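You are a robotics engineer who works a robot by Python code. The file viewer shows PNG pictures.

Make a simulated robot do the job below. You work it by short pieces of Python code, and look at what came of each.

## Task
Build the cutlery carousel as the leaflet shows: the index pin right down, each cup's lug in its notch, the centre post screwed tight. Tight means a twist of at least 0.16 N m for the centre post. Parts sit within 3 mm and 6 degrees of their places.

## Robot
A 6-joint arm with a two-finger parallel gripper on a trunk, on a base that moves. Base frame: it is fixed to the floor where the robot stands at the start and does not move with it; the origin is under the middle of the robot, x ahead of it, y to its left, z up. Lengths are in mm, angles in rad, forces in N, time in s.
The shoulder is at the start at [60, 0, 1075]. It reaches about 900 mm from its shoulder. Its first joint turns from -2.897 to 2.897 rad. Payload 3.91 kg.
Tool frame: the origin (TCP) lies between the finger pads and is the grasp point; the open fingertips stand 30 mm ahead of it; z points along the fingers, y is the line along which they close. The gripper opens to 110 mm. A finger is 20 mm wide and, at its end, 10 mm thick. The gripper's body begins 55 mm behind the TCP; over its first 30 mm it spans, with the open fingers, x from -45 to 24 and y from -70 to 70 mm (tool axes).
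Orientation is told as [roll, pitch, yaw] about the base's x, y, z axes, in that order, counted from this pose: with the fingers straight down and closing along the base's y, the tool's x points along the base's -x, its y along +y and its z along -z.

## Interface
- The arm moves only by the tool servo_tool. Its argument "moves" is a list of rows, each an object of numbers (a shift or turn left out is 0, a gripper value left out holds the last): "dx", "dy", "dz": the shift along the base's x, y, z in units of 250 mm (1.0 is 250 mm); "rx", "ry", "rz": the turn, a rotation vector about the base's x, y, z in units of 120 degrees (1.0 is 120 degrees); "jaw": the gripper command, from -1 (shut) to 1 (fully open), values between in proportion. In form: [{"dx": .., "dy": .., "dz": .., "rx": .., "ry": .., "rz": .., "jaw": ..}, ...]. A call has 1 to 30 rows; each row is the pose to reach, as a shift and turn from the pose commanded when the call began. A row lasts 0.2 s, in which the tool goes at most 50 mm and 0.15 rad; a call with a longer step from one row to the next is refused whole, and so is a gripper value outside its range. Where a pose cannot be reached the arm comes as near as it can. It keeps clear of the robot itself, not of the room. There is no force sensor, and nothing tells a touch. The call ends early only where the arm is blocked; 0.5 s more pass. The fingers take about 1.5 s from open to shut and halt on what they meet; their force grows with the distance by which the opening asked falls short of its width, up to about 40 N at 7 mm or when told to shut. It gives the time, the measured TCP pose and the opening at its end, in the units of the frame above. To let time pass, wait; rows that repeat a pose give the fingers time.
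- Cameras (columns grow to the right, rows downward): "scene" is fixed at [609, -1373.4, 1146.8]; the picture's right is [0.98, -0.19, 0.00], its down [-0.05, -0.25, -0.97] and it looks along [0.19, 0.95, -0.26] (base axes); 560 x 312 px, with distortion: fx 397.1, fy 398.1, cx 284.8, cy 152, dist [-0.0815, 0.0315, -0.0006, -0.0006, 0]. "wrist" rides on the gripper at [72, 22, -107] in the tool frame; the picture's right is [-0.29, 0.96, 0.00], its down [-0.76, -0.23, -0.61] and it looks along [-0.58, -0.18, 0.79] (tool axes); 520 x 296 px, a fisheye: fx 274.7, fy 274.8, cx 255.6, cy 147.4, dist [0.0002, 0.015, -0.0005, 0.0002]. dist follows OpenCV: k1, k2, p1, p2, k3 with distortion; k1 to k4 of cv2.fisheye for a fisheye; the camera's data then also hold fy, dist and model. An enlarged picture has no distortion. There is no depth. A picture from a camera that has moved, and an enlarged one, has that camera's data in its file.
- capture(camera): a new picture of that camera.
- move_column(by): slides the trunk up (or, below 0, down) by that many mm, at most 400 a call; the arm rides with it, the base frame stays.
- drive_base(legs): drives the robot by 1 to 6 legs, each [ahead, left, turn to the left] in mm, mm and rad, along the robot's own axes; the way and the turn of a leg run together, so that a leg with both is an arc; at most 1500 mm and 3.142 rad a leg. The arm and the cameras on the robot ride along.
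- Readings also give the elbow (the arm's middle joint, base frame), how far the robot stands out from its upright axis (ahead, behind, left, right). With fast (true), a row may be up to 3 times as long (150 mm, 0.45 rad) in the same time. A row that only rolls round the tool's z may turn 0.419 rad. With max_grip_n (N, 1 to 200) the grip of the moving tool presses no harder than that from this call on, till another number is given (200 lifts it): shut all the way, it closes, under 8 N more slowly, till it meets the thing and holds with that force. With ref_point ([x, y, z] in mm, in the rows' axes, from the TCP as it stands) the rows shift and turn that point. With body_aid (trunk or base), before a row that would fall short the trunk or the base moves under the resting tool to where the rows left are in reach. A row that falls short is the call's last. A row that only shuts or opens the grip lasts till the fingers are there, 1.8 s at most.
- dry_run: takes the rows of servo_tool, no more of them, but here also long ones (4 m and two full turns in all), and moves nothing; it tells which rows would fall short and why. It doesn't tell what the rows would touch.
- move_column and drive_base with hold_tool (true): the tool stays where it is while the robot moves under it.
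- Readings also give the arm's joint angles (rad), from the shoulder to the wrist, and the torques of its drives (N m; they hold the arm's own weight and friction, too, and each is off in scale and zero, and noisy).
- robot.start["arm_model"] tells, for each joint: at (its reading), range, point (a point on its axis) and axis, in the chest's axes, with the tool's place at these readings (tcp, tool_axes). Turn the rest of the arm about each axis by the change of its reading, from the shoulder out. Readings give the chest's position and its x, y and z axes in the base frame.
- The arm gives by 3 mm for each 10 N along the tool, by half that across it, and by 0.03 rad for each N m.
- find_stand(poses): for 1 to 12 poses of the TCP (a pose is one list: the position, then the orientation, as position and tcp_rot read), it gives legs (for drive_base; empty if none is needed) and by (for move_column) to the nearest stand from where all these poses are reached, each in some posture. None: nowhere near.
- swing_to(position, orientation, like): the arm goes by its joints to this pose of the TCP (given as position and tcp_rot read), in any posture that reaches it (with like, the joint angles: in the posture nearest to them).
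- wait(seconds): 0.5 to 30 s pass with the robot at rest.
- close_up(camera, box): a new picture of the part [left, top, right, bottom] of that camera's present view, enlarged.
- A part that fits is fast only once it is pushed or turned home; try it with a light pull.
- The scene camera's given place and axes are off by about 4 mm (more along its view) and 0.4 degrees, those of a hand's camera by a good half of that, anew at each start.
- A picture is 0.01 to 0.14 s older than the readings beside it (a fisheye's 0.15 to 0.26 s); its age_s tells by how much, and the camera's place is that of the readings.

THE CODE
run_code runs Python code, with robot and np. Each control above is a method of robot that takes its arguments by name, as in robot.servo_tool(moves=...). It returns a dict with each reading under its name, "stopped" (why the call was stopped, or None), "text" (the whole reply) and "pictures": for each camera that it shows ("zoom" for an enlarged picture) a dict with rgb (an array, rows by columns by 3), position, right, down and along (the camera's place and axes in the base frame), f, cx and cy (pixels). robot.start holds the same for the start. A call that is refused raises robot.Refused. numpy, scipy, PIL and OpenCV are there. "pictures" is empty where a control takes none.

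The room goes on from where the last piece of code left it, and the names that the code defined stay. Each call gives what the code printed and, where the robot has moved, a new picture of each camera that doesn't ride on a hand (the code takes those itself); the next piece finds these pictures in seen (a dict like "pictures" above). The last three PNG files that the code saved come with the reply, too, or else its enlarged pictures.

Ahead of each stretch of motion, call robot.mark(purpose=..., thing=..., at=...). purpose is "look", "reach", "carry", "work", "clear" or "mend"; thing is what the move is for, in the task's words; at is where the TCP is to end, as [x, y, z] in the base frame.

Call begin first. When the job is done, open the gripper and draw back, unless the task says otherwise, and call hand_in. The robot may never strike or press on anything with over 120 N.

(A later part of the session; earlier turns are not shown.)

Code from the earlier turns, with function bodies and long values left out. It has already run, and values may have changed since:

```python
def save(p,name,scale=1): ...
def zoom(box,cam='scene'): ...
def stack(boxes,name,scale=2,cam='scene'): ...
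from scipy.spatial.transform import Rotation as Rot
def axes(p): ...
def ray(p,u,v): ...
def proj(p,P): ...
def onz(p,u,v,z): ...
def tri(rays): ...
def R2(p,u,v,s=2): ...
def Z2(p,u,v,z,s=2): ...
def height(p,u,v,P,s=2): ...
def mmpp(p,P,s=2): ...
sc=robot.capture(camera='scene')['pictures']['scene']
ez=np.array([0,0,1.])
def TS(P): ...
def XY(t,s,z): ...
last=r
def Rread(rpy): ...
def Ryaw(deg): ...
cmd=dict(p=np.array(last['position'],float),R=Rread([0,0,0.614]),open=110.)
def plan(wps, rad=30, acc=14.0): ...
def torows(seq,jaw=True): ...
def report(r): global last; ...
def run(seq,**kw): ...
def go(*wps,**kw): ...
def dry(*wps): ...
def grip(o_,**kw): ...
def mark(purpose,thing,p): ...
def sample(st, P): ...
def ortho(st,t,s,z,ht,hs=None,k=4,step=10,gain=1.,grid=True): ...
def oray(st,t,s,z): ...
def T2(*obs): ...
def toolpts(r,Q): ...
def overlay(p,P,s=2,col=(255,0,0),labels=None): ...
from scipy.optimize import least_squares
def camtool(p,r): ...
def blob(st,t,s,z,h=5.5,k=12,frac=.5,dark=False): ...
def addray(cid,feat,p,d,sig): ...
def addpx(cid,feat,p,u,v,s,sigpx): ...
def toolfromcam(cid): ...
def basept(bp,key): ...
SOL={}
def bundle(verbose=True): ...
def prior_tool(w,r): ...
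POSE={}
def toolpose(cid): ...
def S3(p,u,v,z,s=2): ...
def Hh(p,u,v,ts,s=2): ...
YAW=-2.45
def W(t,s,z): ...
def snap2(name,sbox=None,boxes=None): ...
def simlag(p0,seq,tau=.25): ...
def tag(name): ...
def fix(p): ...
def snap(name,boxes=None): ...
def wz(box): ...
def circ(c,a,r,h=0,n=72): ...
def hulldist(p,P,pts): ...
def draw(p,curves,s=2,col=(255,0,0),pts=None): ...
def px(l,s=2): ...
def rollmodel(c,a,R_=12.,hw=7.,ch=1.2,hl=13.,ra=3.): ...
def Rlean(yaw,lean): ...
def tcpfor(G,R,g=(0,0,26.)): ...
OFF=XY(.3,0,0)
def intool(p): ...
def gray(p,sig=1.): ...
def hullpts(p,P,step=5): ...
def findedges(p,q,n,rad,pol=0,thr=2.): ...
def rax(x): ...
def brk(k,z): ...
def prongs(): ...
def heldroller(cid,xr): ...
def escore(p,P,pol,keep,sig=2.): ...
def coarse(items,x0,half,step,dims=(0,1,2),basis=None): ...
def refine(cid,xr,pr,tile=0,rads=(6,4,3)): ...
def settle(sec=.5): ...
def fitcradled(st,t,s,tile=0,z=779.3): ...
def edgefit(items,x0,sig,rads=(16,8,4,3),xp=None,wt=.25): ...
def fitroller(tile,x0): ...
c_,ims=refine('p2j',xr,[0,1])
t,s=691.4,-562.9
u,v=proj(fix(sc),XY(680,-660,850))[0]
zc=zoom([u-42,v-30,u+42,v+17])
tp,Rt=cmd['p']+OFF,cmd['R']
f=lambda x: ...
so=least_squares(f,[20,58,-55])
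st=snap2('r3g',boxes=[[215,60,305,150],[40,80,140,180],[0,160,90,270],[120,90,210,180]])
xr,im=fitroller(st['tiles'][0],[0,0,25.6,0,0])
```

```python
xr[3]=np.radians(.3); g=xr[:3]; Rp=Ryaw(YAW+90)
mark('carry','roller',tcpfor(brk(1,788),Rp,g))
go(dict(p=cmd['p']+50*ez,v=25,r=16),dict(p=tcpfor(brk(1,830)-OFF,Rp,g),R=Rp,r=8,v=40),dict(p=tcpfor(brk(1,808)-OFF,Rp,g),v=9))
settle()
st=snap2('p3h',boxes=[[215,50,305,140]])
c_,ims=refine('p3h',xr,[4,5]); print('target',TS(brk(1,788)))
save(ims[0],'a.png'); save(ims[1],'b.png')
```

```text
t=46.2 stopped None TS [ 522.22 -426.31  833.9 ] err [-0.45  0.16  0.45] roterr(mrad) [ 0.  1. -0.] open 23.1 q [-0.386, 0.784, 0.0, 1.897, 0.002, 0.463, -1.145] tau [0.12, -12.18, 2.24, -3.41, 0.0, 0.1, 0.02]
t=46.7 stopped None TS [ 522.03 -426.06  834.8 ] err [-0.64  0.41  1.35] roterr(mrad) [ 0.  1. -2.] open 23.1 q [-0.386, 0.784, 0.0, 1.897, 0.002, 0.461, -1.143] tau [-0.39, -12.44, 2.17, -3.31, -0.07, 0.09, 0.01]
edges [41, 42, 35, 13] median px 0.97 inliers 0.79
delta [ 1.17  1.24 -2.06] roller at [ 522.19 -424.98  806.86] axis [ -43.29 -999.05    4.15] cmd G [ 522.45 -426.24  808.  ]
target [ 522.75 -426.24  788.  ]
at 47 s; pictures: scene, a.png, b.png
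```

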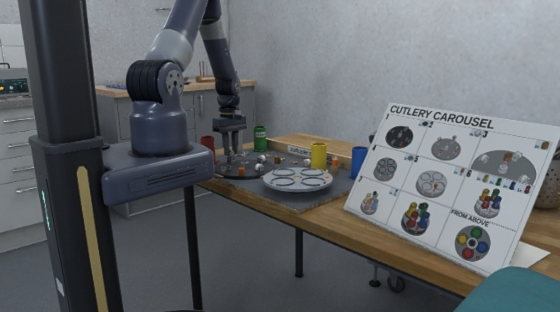

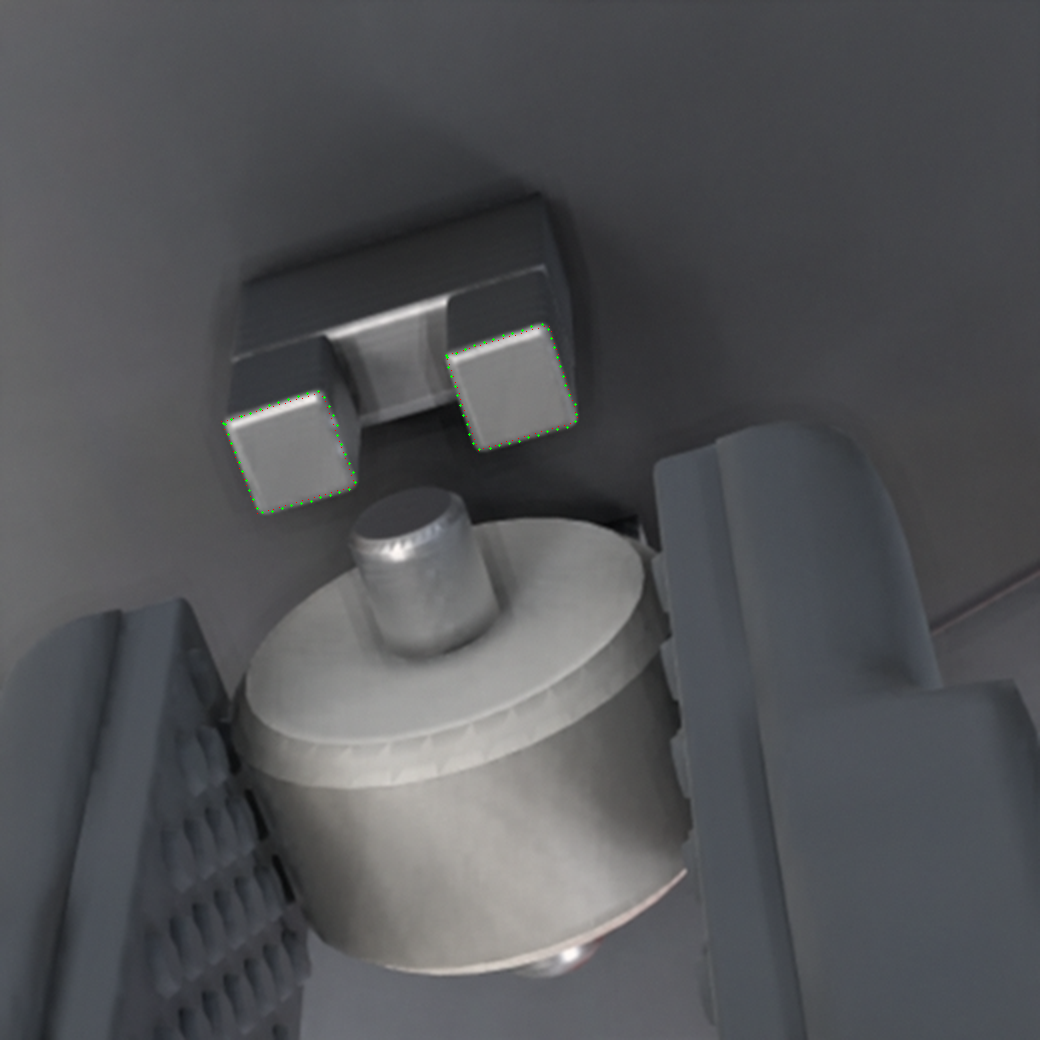

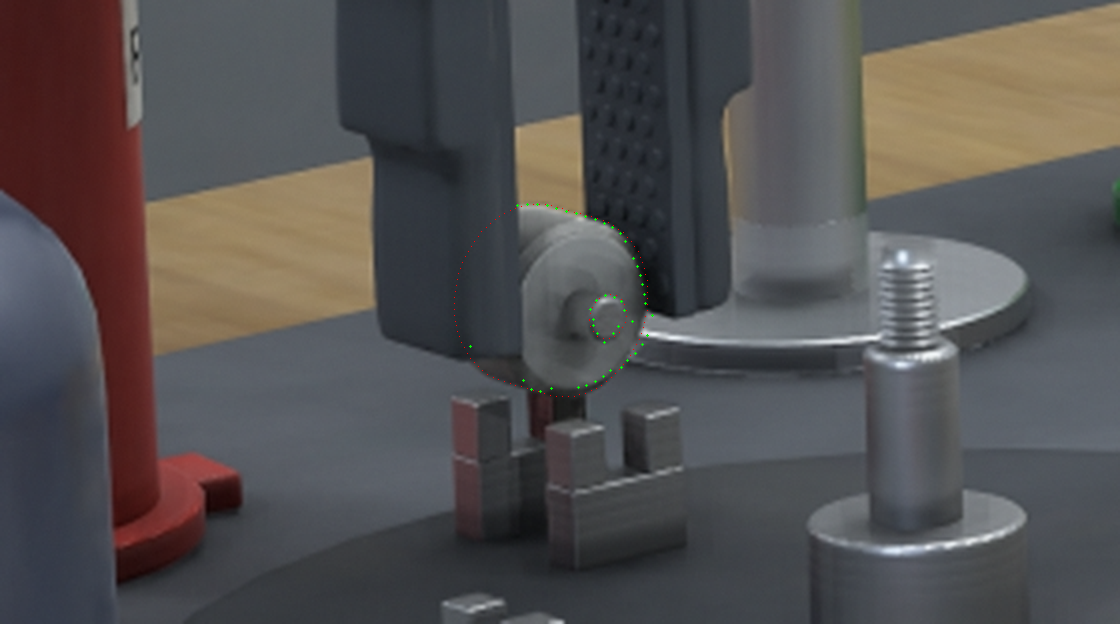

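```python
p0=cmd['p'].copy()
go(dict(p=p0+XY(.5,-1.1,-1.5),v=4,r=1),dict(p=p0+XY(.5,-1.1,-19.9),v=6))
settle()
st=snap2('p3j',boxes=[[215,60,305,150]])
c_,ims=refine('p3j',xr,[4,5]); save(ims[0],'a.png'); save(st['sc'],'b.png',2)
```

```text
t=47.9 stopped None TS [ 522.71 -428.74  815.4 ] err [-0.46 -1.17  1.85] roterr(mrad) [ 0.  1. -2.] open 23.1 q [-0.382, 0.84, 0.0, 1.89, 0.0, 0.414, -1.147] tau [-0.43, -11.92, 1.73, -2.75, -0.17, 0.07, 0.03]
t=48.4 stopped None TS [ 522.71 -428.74  815.4 ] err [-0.46 -1.17  1.85] roterr(mrad) [-1.  1. -2.] open 23.1 q [-0.382, 0.84, 0.0, 1.89, 0.0, 0.414, -1.147] tau [-0.59, -12.03, 1.94, -2.93, -0.02, 0.17, 0.02]
edges [43, 45, 14, 11] median px 1.29 inliers 0.64
delta [0.49 1.66 1.17] roller at [ 522.04 -427.61  791.09] axis [ -44.02 -999.01    5.92] cmd G [ 522.95 -427.34  788.1 ]
at 48 s; pictures: scene, a.png, b.png
```

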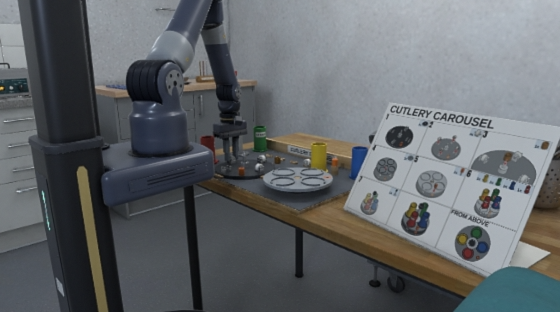

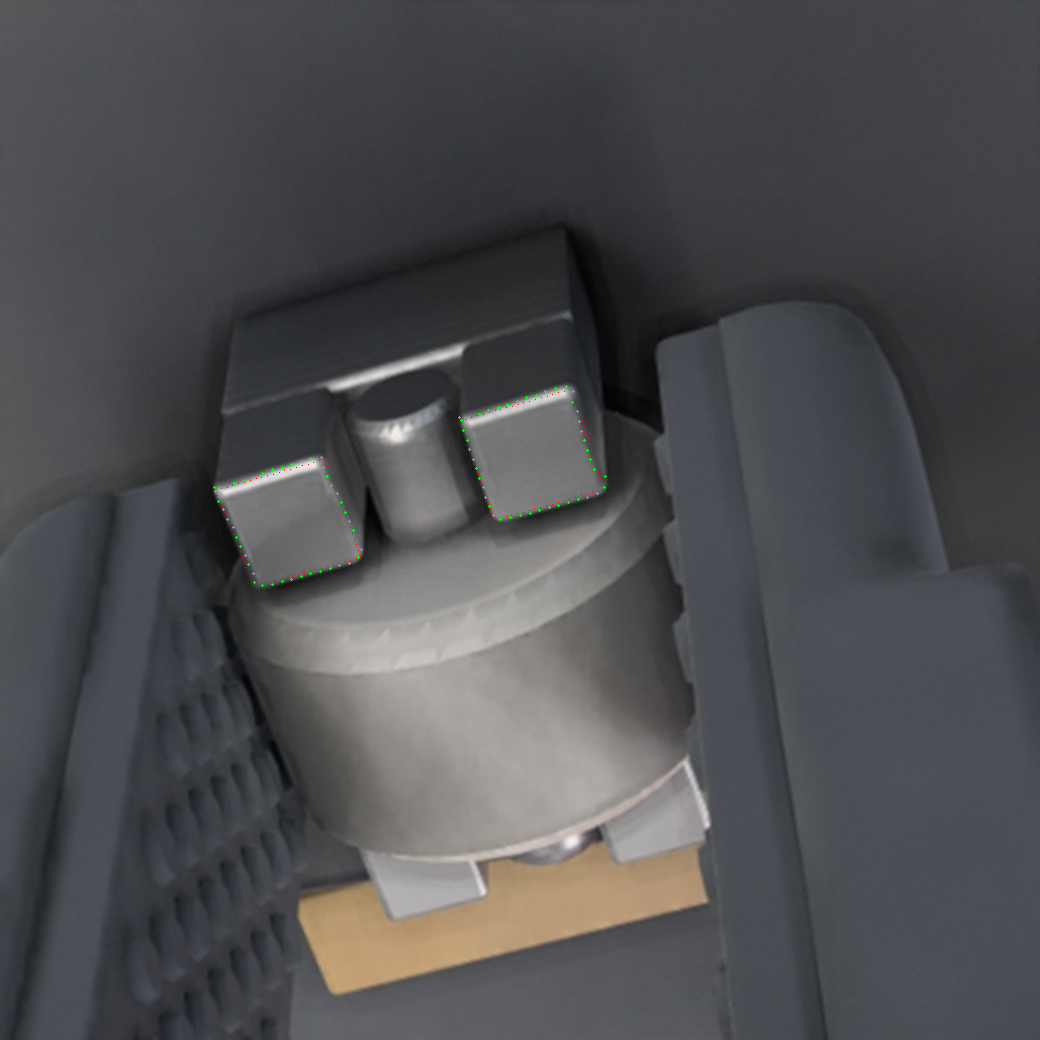

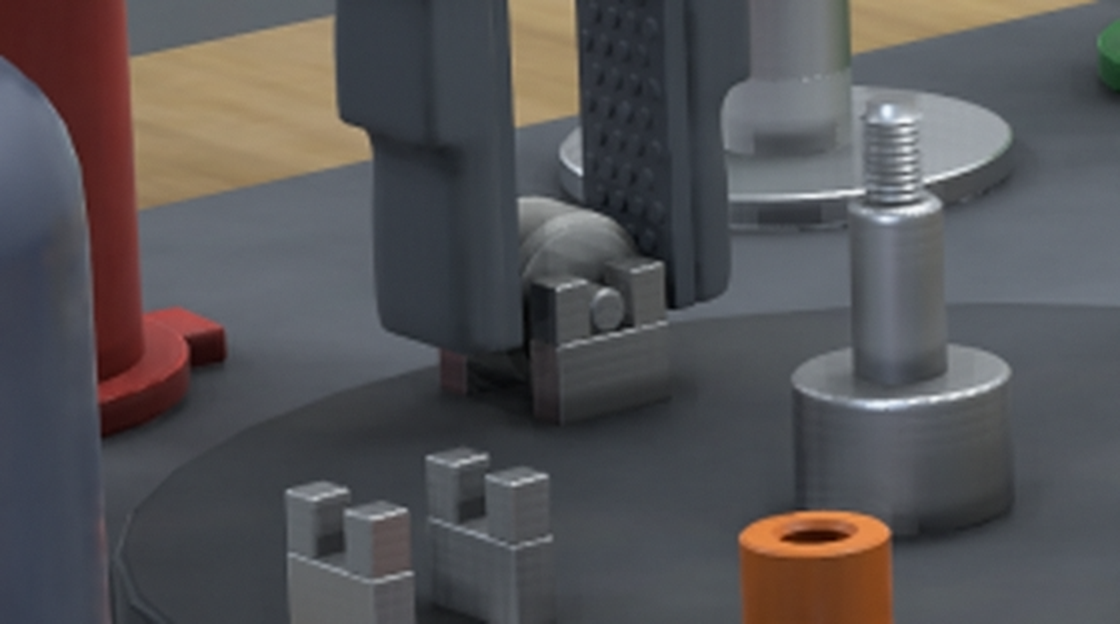

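```python
mark('clear','roller',cmd['p']+35*ez)
grip(36)
ax_=XY(np.cos(np.radians(YAW)),np.sin(np.radians(YAW)),0)
R4=Rot.from_rotvec(-ax_*np.radians(5))*Ryaw(YAW)
G4=W(688.8,-627.6,779.3); g=(0,0,25.6)
mark('reach','roller',tcpfor(G4,R4,g))
go(dict(p=cmd['p']+50*ez,v=25,r=15),dict(p=tcpfor(G4+55*ez+XY(-8,14,0),R4,g),R=R4,v=38,r=8),dict(p=tcpfor(G4+36*ez,R4,g),v=14,r=6),dict(p=tcpfor(G4,R4,g),v=10))
st=snap2('r4h',boxes=[[215,60,305,150]])
save(st['w'],'a.png',2); save(st['tiles'][0],'b.png',2)
u,v=proj(fix(sc),XY(680,-660,830))[0]; save(zoom([u-42,v-24,u+42,v+23]),'c.png',2)
```

```text
t=49.2 stopped None TS [ 521.28 -428.34  815.  ] err [-1.89 -0.77  1.45] roterr(mrad) [-1.  1. -2.] open 35.9 q [-0.382, 0.841, 0.0, 1.89, -0.002, 0.412, -1.145] tau [-0.61, -12.56, 2.19, -3.24, -0.05, 0.0, -0.01]
t=54.0 stopped None TS [ 688.04 -625.23  804.8 ] err [-0.56  0.14 -0.  ] roterr(mrad) [ 3.2 -1.1  2.8] open 35.9 q [0.093, 1.049, 0.0, 1.372, -0.129, 0.716, 0.044] tau [-1.02, -16.65, 2.22, -5.47, -0.2, 0.01, 0.0]
at 54 s; pictures: scene, a.png, b.png, c.png
```

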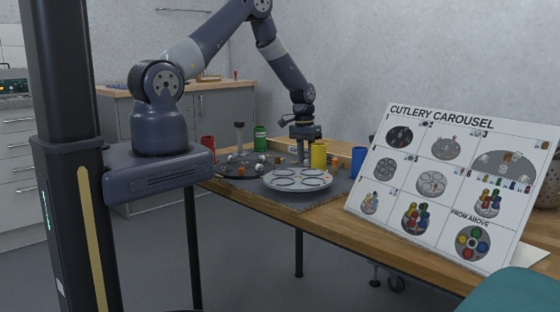

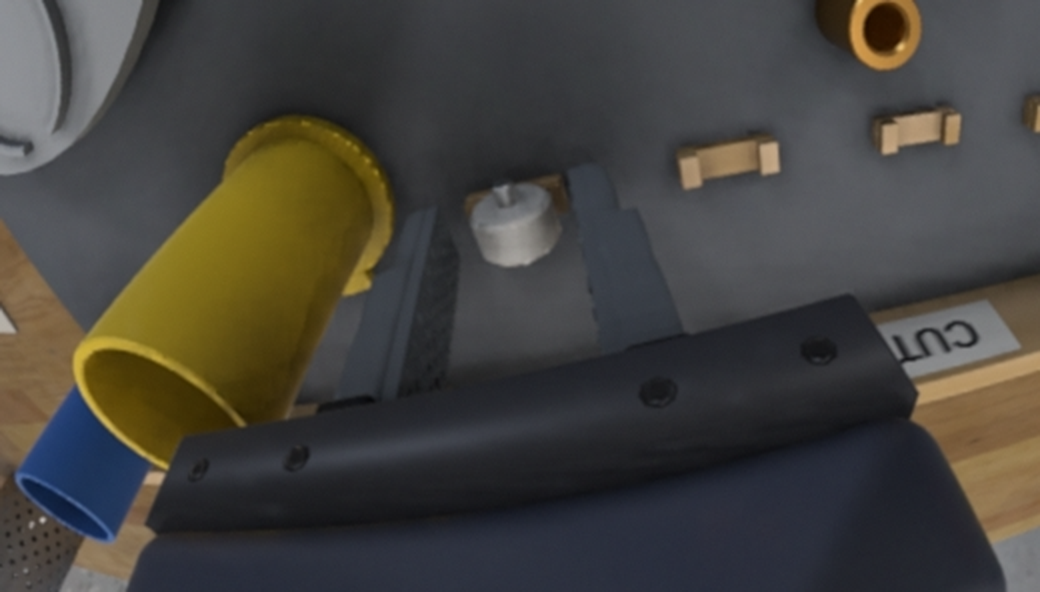

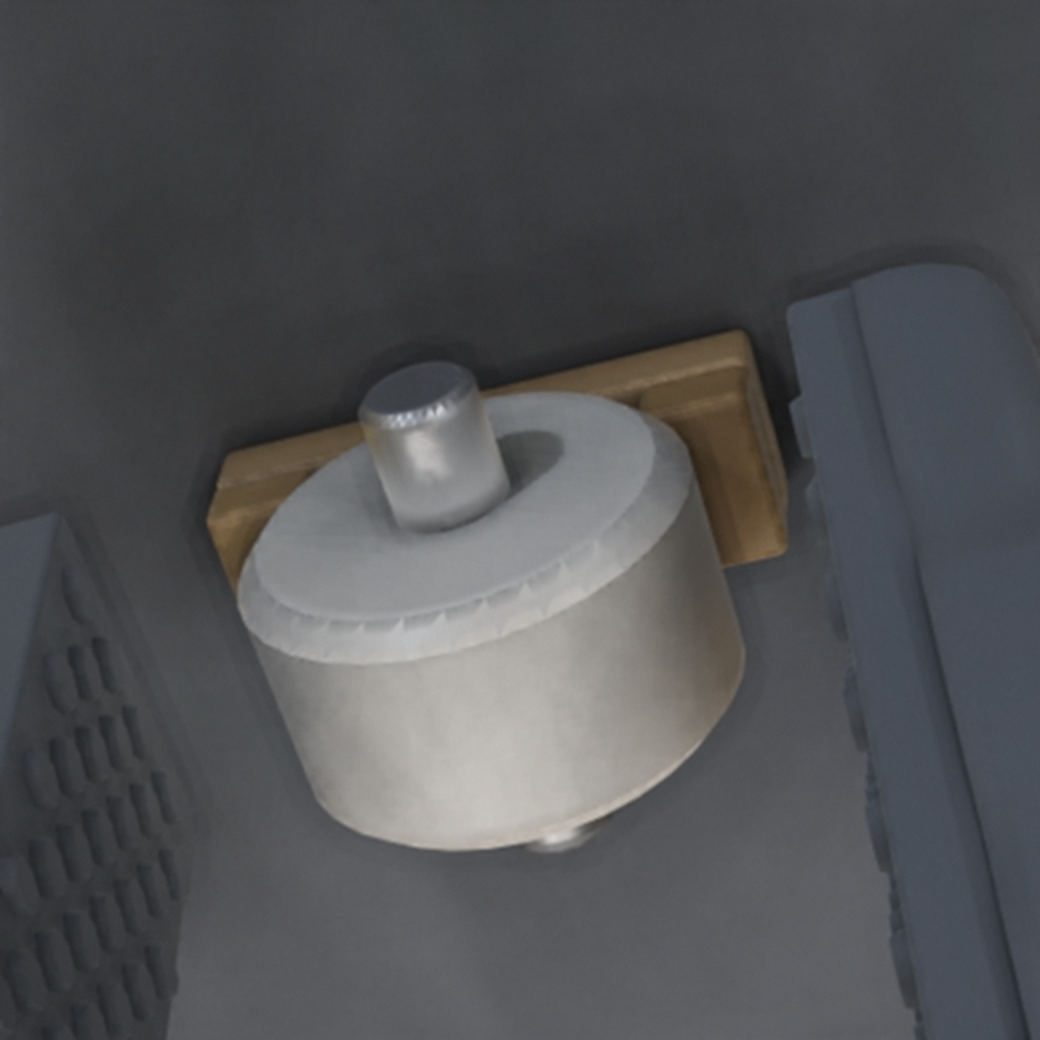

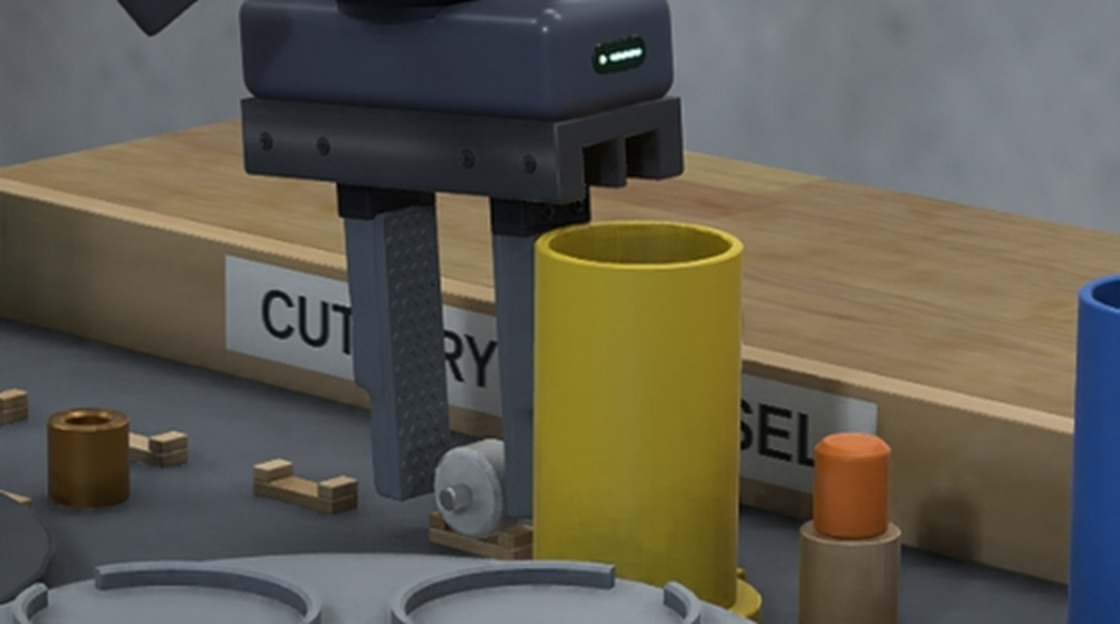

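```python
grip(0,max_grip_n=15)
st=snap2('r4g',boxes=[[215,60,305,150]])
xr,im=fitroller(st['tiles'][0],[0,0,25.6,0,0]); save(im,'c.png')
if 22<last['opening']<25 and abs(xr[0])<2:
    xr[3]=np.radians(.3); g=xr[:3]; Rp=Ryaw(YAW)
    wps=[dict(p=cmd['p']+XY(0,5,68),v=25,r=25),dict(p=tcpfor(brk(2,848)-OFF,Rp,g),R=Rp,r=18,v=42),dict(p=tcpfor(brk(2,822)-OFF,Rp,g),v=16,r=0),dict(p=tcpfor(brk(2,808)-OFF,Rp,g),v=8)]
    dry(*wps)
    mark('carry','roller',tcpfor(brk(2,788),Rp,g))
    go(*wps)
    settle()
    st=snap2('p4h',boxes=[[215,50,305,140]])
    c_,ims=refine('p4h',xr,[10,11]); print('target',TS(brk(2,788)))
    save(ims[0],'a.png'); save(ims[1],'b.png')
```

```text
t=55.7 stopped None TS [ 687.79 -625.05  804.7 ] err [-0.8   0.32 -0.1 ] roterr(mrad) [0.4 3.  1.8] open 23.1 q [0.091, 1.051, 0.0, 1.368, -0.133, 0.724, 0.047] tau [-1.89, -15.76, 2.03, -6.52, 0.14, 0.05, 0.04]
edges [61, 40, 15] median px 1.1 inliers 0.63
roller in tool [-0.65  0.11 25.59] [ 0.17 -0.31]
14 rows
every row is in reach
t=58.9 stopped None TS [ 443.39 -498.57  833.7 ] err [-0.48 -0.71  0.11] roterr(mrad) [-2.   1.1 -0.2] open 23.1 q [-0.246, 0.696, 0.0, 2.208, -0.003, 0.236, 0.29] tau [-0.55, -10.41, 1.79, -1.41, -0.09, 0.02, -0.03]
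t=59.4 stopped None TS [ 443.25 -498.59  834.  ] err [-0.62 -0.73  0.41] roterr(mrad) [-2.   1.1 -0.2] open 23.1 q [-0.246, 0.696, 0.0, 2.21, -0.003, 0.237, 0.29] tau [-0.73, -9.83, 1.86, -2.07, -0.05, 0.11, -0.04]
edges [41, 40, 25, 13] median px 0.84 inliers 0.81
delta [ 0.67  0.53 -1.08] roller at [ 444.12 -497.72  807.53] axis [-999.31   36.82    4.38] cmd G [ 444.53 -497.78  808.  ]
target [ 444.83 -497.78  788.  ]
at 59 s; pictures: scene, c.png, a.png, b.png
```

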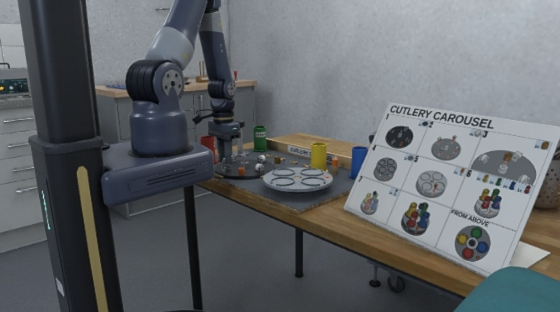

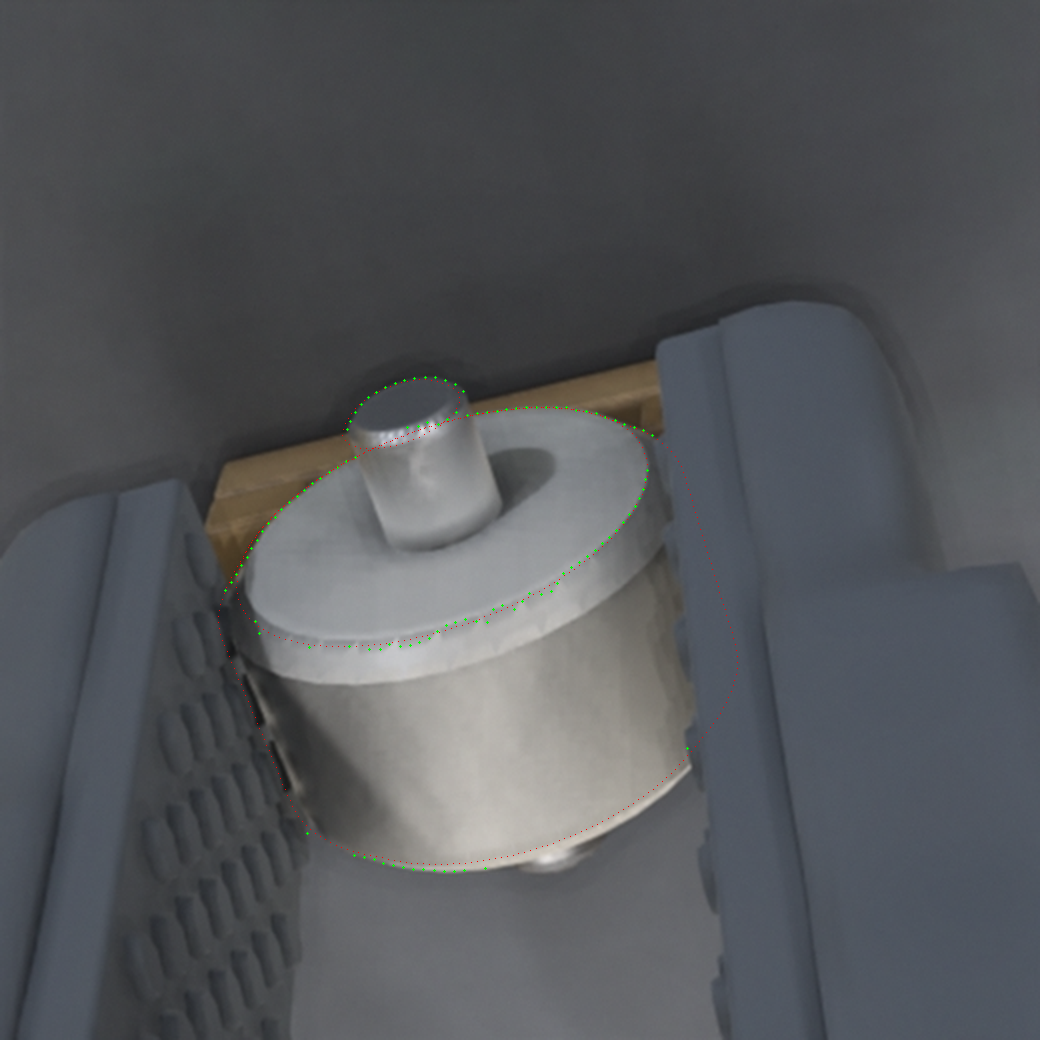

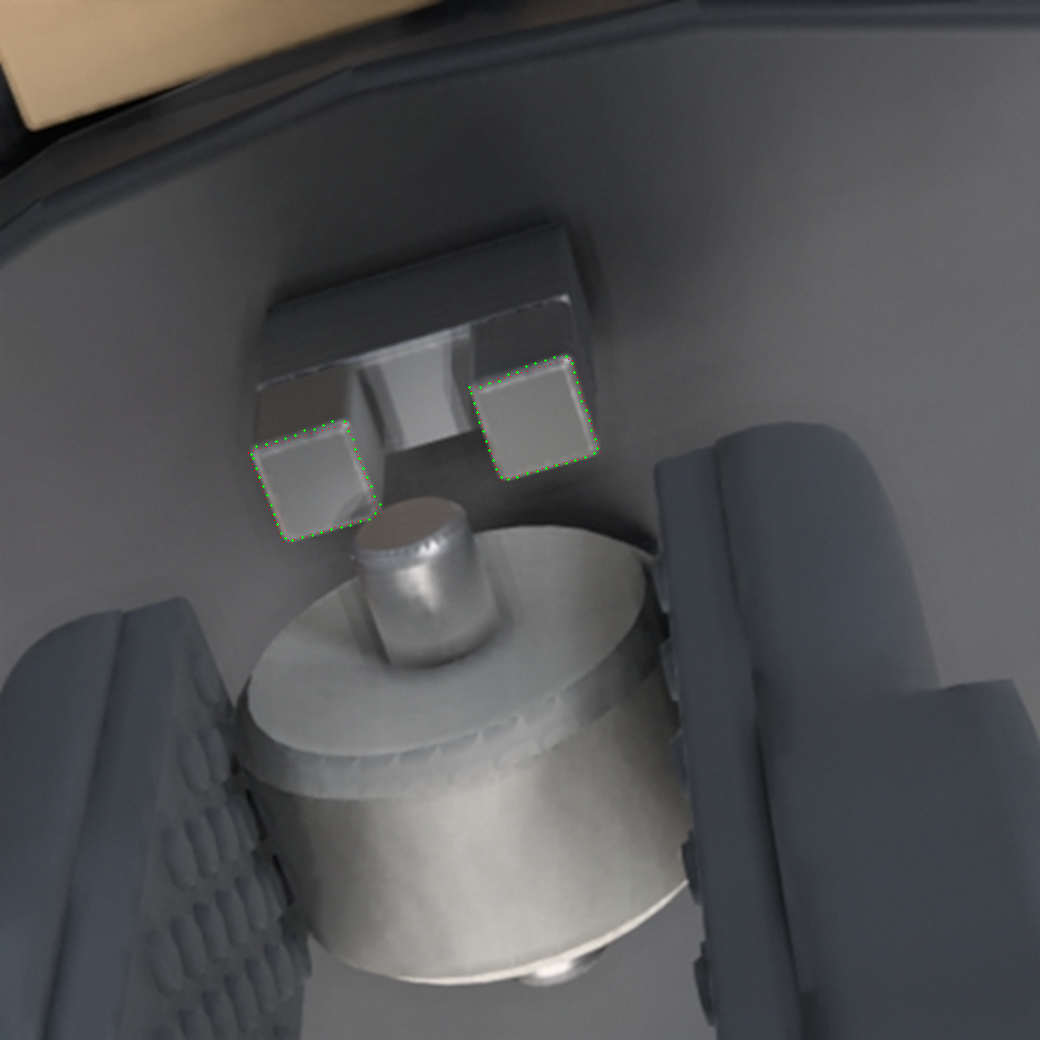

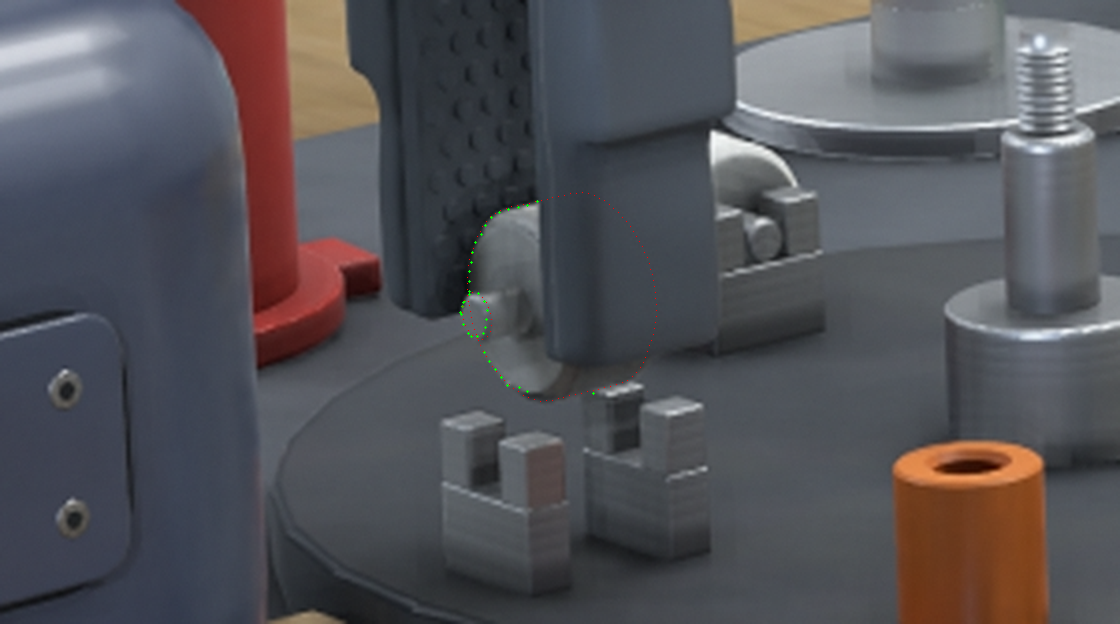

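```python
p0=cmd['p'].copy()
go(dict(p=p0+XY(.4,0,-20.4),v=6))
st=snap2('p4j',boxes=[[215,60,305,150]])
save(st['tiles'][0],'a.png',2); save(st['sc'],'b.png',2)
save(np.hstack([ortho('r2h',654,-519,785,16,k=20,step=5),ortho('r1g',654,-519,785,16,k=20,step=5)]),'c.png')
```

```text
t=60.5 stopped None TS [ 441.65 -498.08  814.  ] err [-2.62 -0.22  0.81] roterr(mrad) [-2.9  2.1  1.8] open 23.1 q [-0.244, 0.773, 0.0, 2.197, -0.003, 0.169, 0.288] tau [-0.08, -9.13, 2.14, -1.27, -0.06, 0.03, -0.03]
at 61 s; pictures: scene, a.png, b.png, c.png
```

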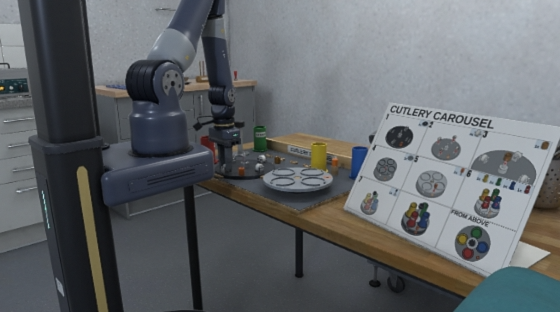

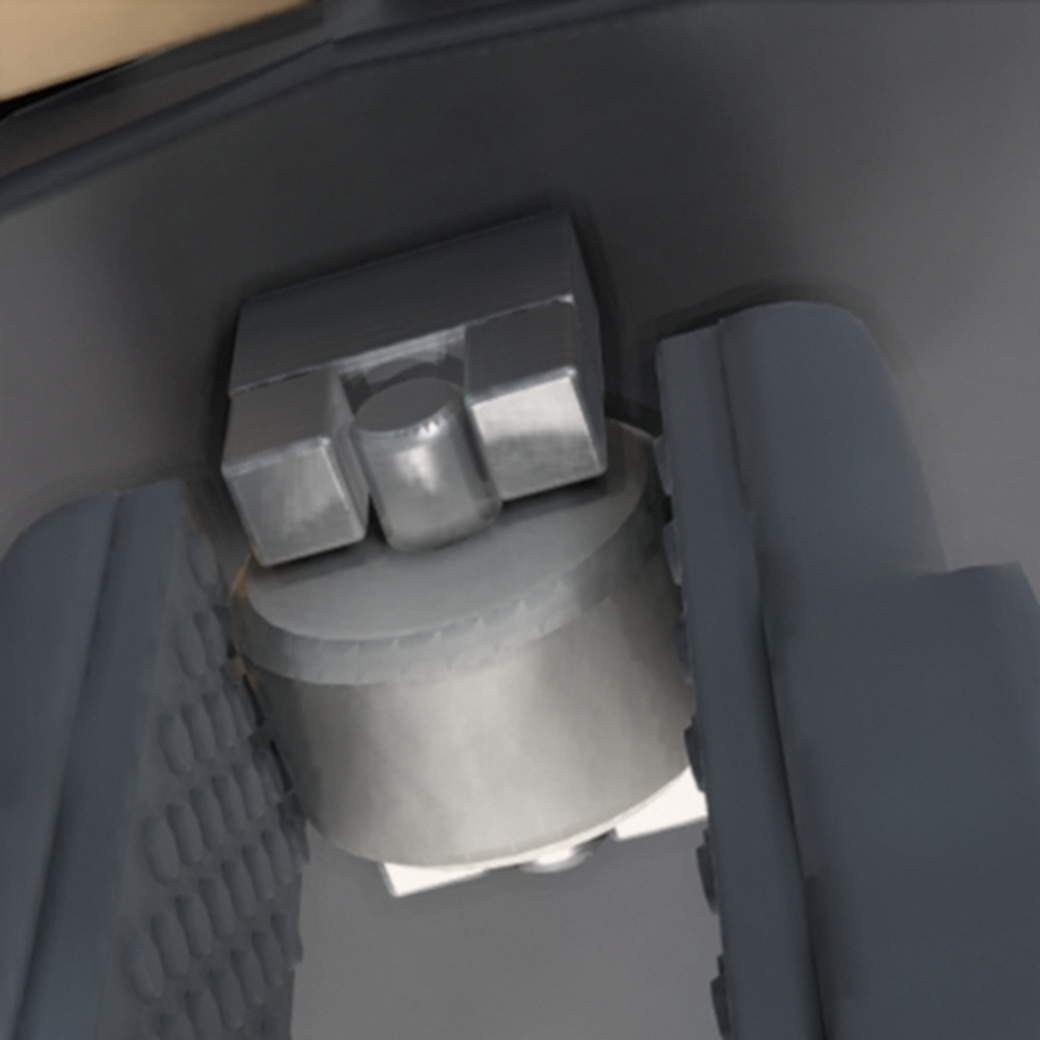

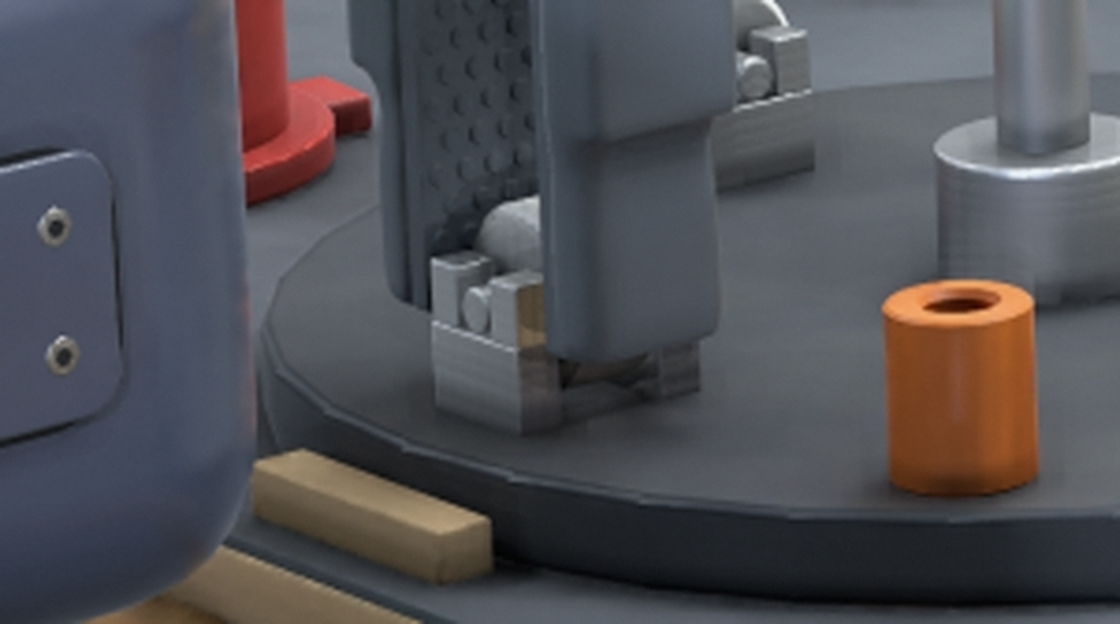

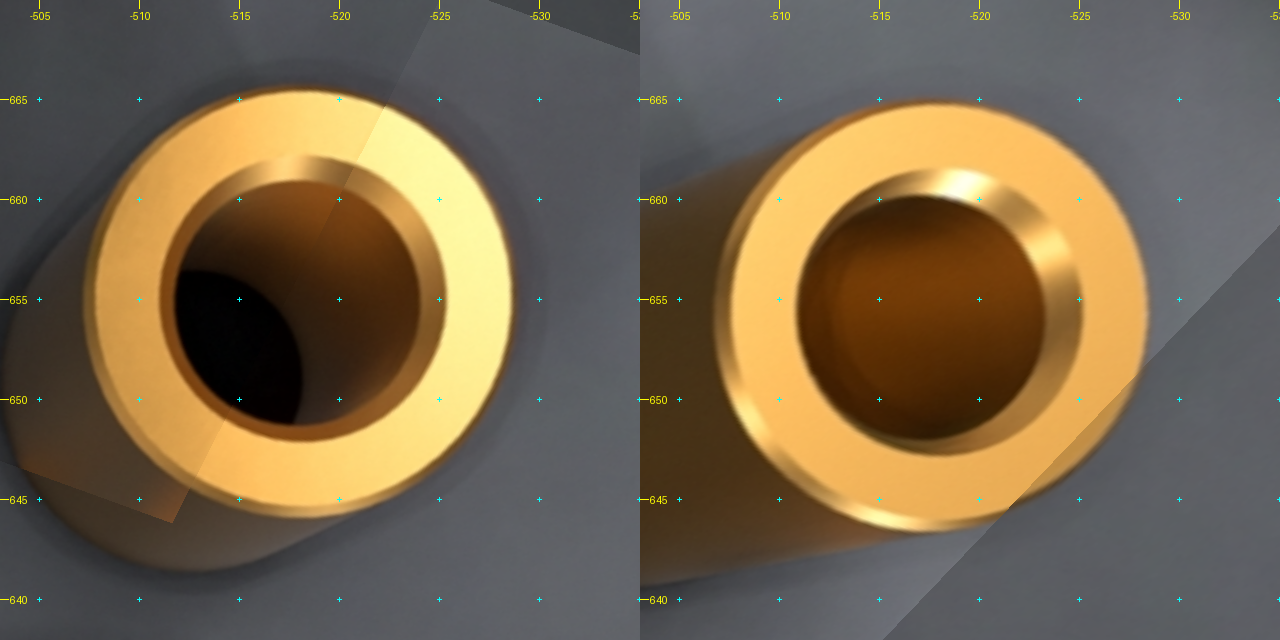

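```python
mark('clear','roller',cmd['p']+35*ez)
grip(38)
t,s=654.8,-518.5
mark('reach','bush',W(t,s,800))
go(dict(p=cmd['p']+62*ez,v=25,r=20),dict(p=W(t,s,875),v=40,r=22),dict(p=W(t,s,835),v=16,r=0),dict(p=W(t,s,800),v=10))
st=snap2('bh',boxes=[[215,60,305,150]])
save(st['tiles'][0],'a.png',2); save(st['sc'],'b.png',2); save(zoom([212,148,268,180]),'c.png',2)
```

```text
t=61.1 stopped None TS [ 442.55 -497.85  813.6 ] err [-1.72  0.01  0.41] roterr(mrad) [-2.9  2.1  1.8] open 38.0 q [-0.246, 0.78, 0.0, 2.196, -0.007, 0.168, 0.293] tau [-0.98, -10.71, 1.88, -0.89, -0.09, 0.01, 0.0]
t=64.5 stopped None TS [ 654.08 -519.21  800.6 ] err [-0.42 -0.71  0.6 ] roterr(mrad) [-1.9  2.1  0.8] open 38.0 q [-0.091, 1.005, 0.0, 1.504, -0.002, 0.632, 0.134] tau [-0.51, -15.37, 1.79, -5.5, -0.1, 0.03, 0.05]
at 65 s; pictures: scene, a.png, b.png, c.png
```

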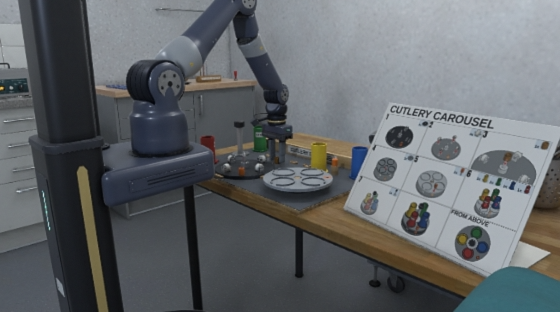

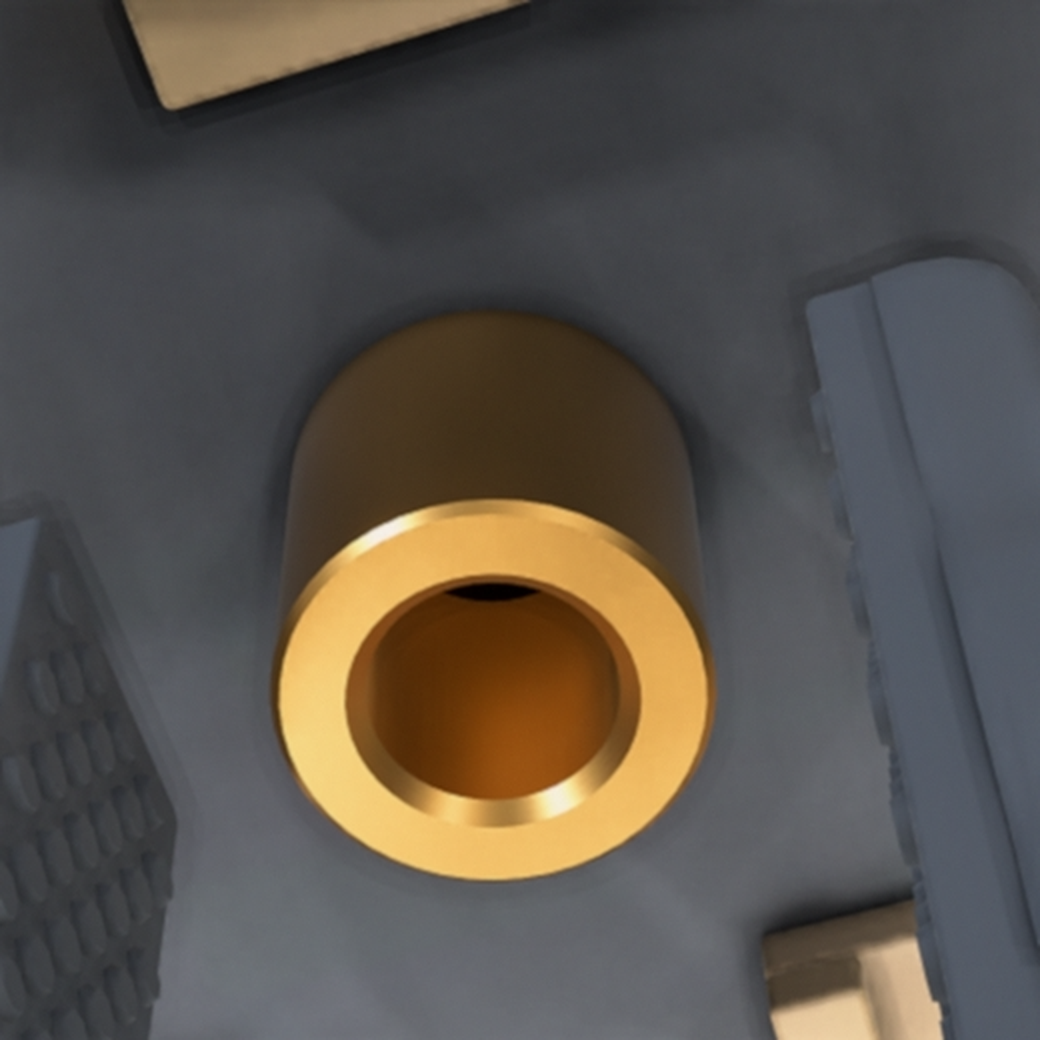

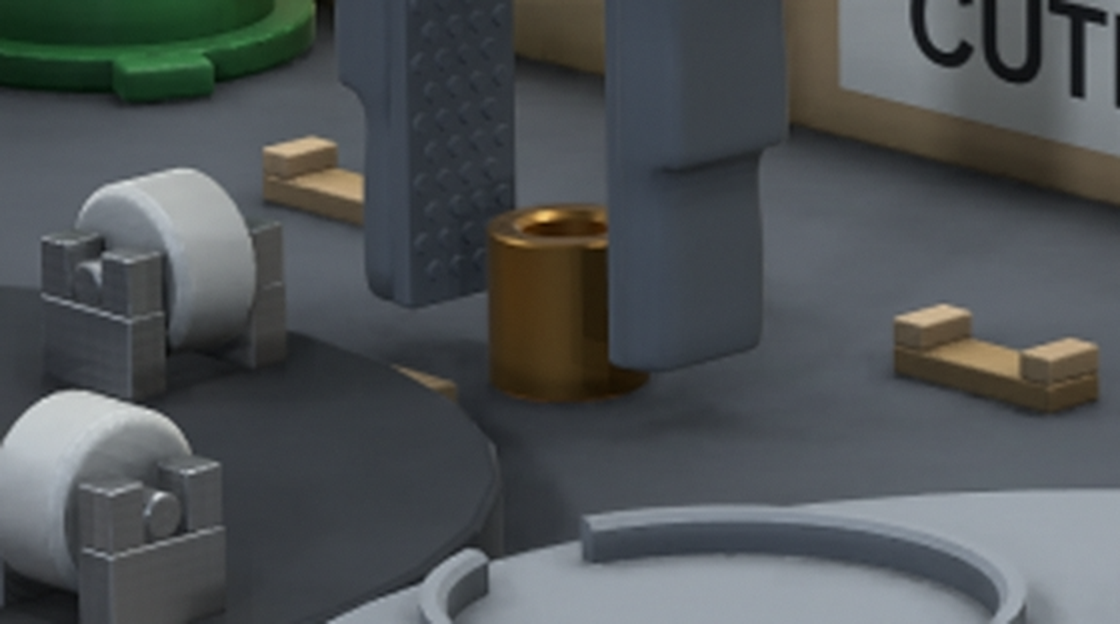

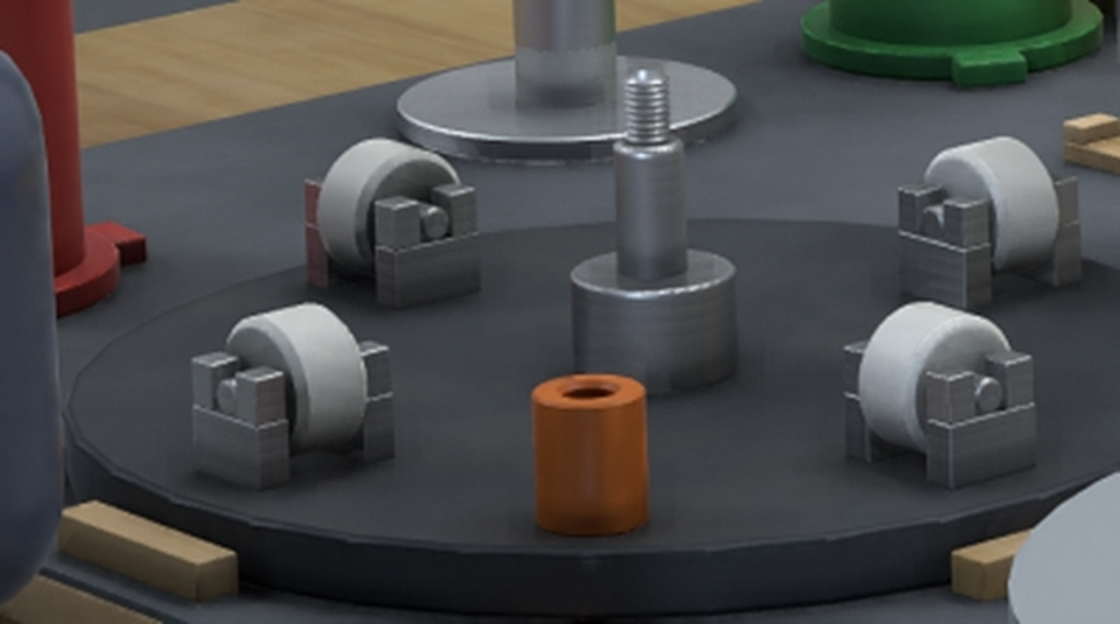

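```python
grip(0,max_grip_n=20)
st=snap2('bg',boxes=[[215,60,305,150]])
def zax(x): return np.array([x[3],x[4],1.])/np.linalg.norm([x[3],x[4],1.])
def fitbush(tile,x0):
    p=intool(tile); up_=np.array([.29,.957]); side=np.array([.957,-.29])
    C=lambda x,r_,h:circ(x[:3],zax(x),r_,h)
    items=[(p,lambda x:C(x,x[5],0),0,None),(p,lambda x:C(x,x[6],0),0,lambda q,n:abs(n@side)<.8),(p,lambda x:np.vstack([C(x,x[6]+.45,x[7]-.5),C(x,x[6],x[7])]),0,lambda q,n:n@up_<-.6)]
    xs=coarse(items,x0,1.5,.3,dims=(0,1))
    x,ims=edgefit(items,xs,[2,.5,.4,.01,.005,.3,.3,.3],rads=(5,3,3),xp=x0); print('bush in tool',x); return x,ims[0]
xb,im=fitbush(st['tiles'][0],[0,0,15,0,0,7.15,10.4,21.6]); save(im,'c.png')
gb=xb[:3]+zax(xb)*xb[7]   # bottom of the bush in the tool
bc3=lambda z:XY(SOL['base'][0],SOL['base'][1],z)
if 19<last['opening']<23:
    Rp=Ryaw(YAW)
    mark('carry','bush',tcpfor(bc3(791.7),Rp,gb))
    go(dict(p=cmd['p']+78*ez,v=28,r=25),dict(p=tcpfor(bc3(843)-OFF,Rp,gb),r=6,v=30),dict(p=tcpfor(bc3(830)-OFF,Rp,gb),v=8))
    settle()
    st=snap2('bp',boxes=[[205,30,295,120],[190,20,310,140]])
    tp,Rt=cmd['p']+OFF,cmd['R']; POSE['bp']=(tp,Rt)
    hubc=lambda:[circ(bc3(791.7),ez,14),circ(bc3(813.2),ez,5.9),circ(bc3(814),ez,5.1),circ(bc3(826.5),ez,3.),circ(bc3(825.5),ez,3.8)]
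    bushc=lambda tp,Rt:[tp+Rt.apply(circ(xb[:3],zax(xb),10.85,h)) for h in (.5,xb[7]-.5)]
    save(draw(st['tiles'][0],hubc()+bushc(tp,Rt)),'a.png'); save(draw(st['sc'],hubc()+bushc(tp,Rt)),'b.png')
```

```text
t=65.8 stopped None TS [ 653.99 -520.37  801.6 ] err [-0.51 -1.87  1.6 ] roterr(mrad) [0.  0.  0.8] open 21.2 q [-0.089, 1.004, 0.0, 1.506, 0.002, 0.63, 0.129] tau [-1.36, -15.24, 1.93, -5.52, -0.16, 0.03, -0.02]
edges [88, 77, 38] median px 0.12 inliers 1.0
bush in tool [-1.    0.38 15.03 -0.    0.    7.15 10.32 21.61]
t=68.1 stopped None TS [ 518.09 -501.14  867.  ] err [-0.11  0.19  0.36] roterr(mrad) [0.1 2.  0.8] open 21.2 q [-0.18, 0.654, 0.0, 1.986, 0.002, 0.501, 0.22] tau [-0.32, -11.4, 1.8, -4.49, -0.03, 0.03, -0.02]
t=68.6 stopped None TS [ 517.98 -501.3   866.8 ] err [-0.23  0.03  0.16] roterr(mrad) [0.1 2.  1.8] open 21.2 q [-0.18, 0.656, 0.0, 1.986, 0.002, 0.499, 0.22] tau [-0.42, -10.76, 2.32, -3.83, -0.08, 0.0, 0.04]
at 69 s; pictures: scene, c.png, a.png, b.png
```

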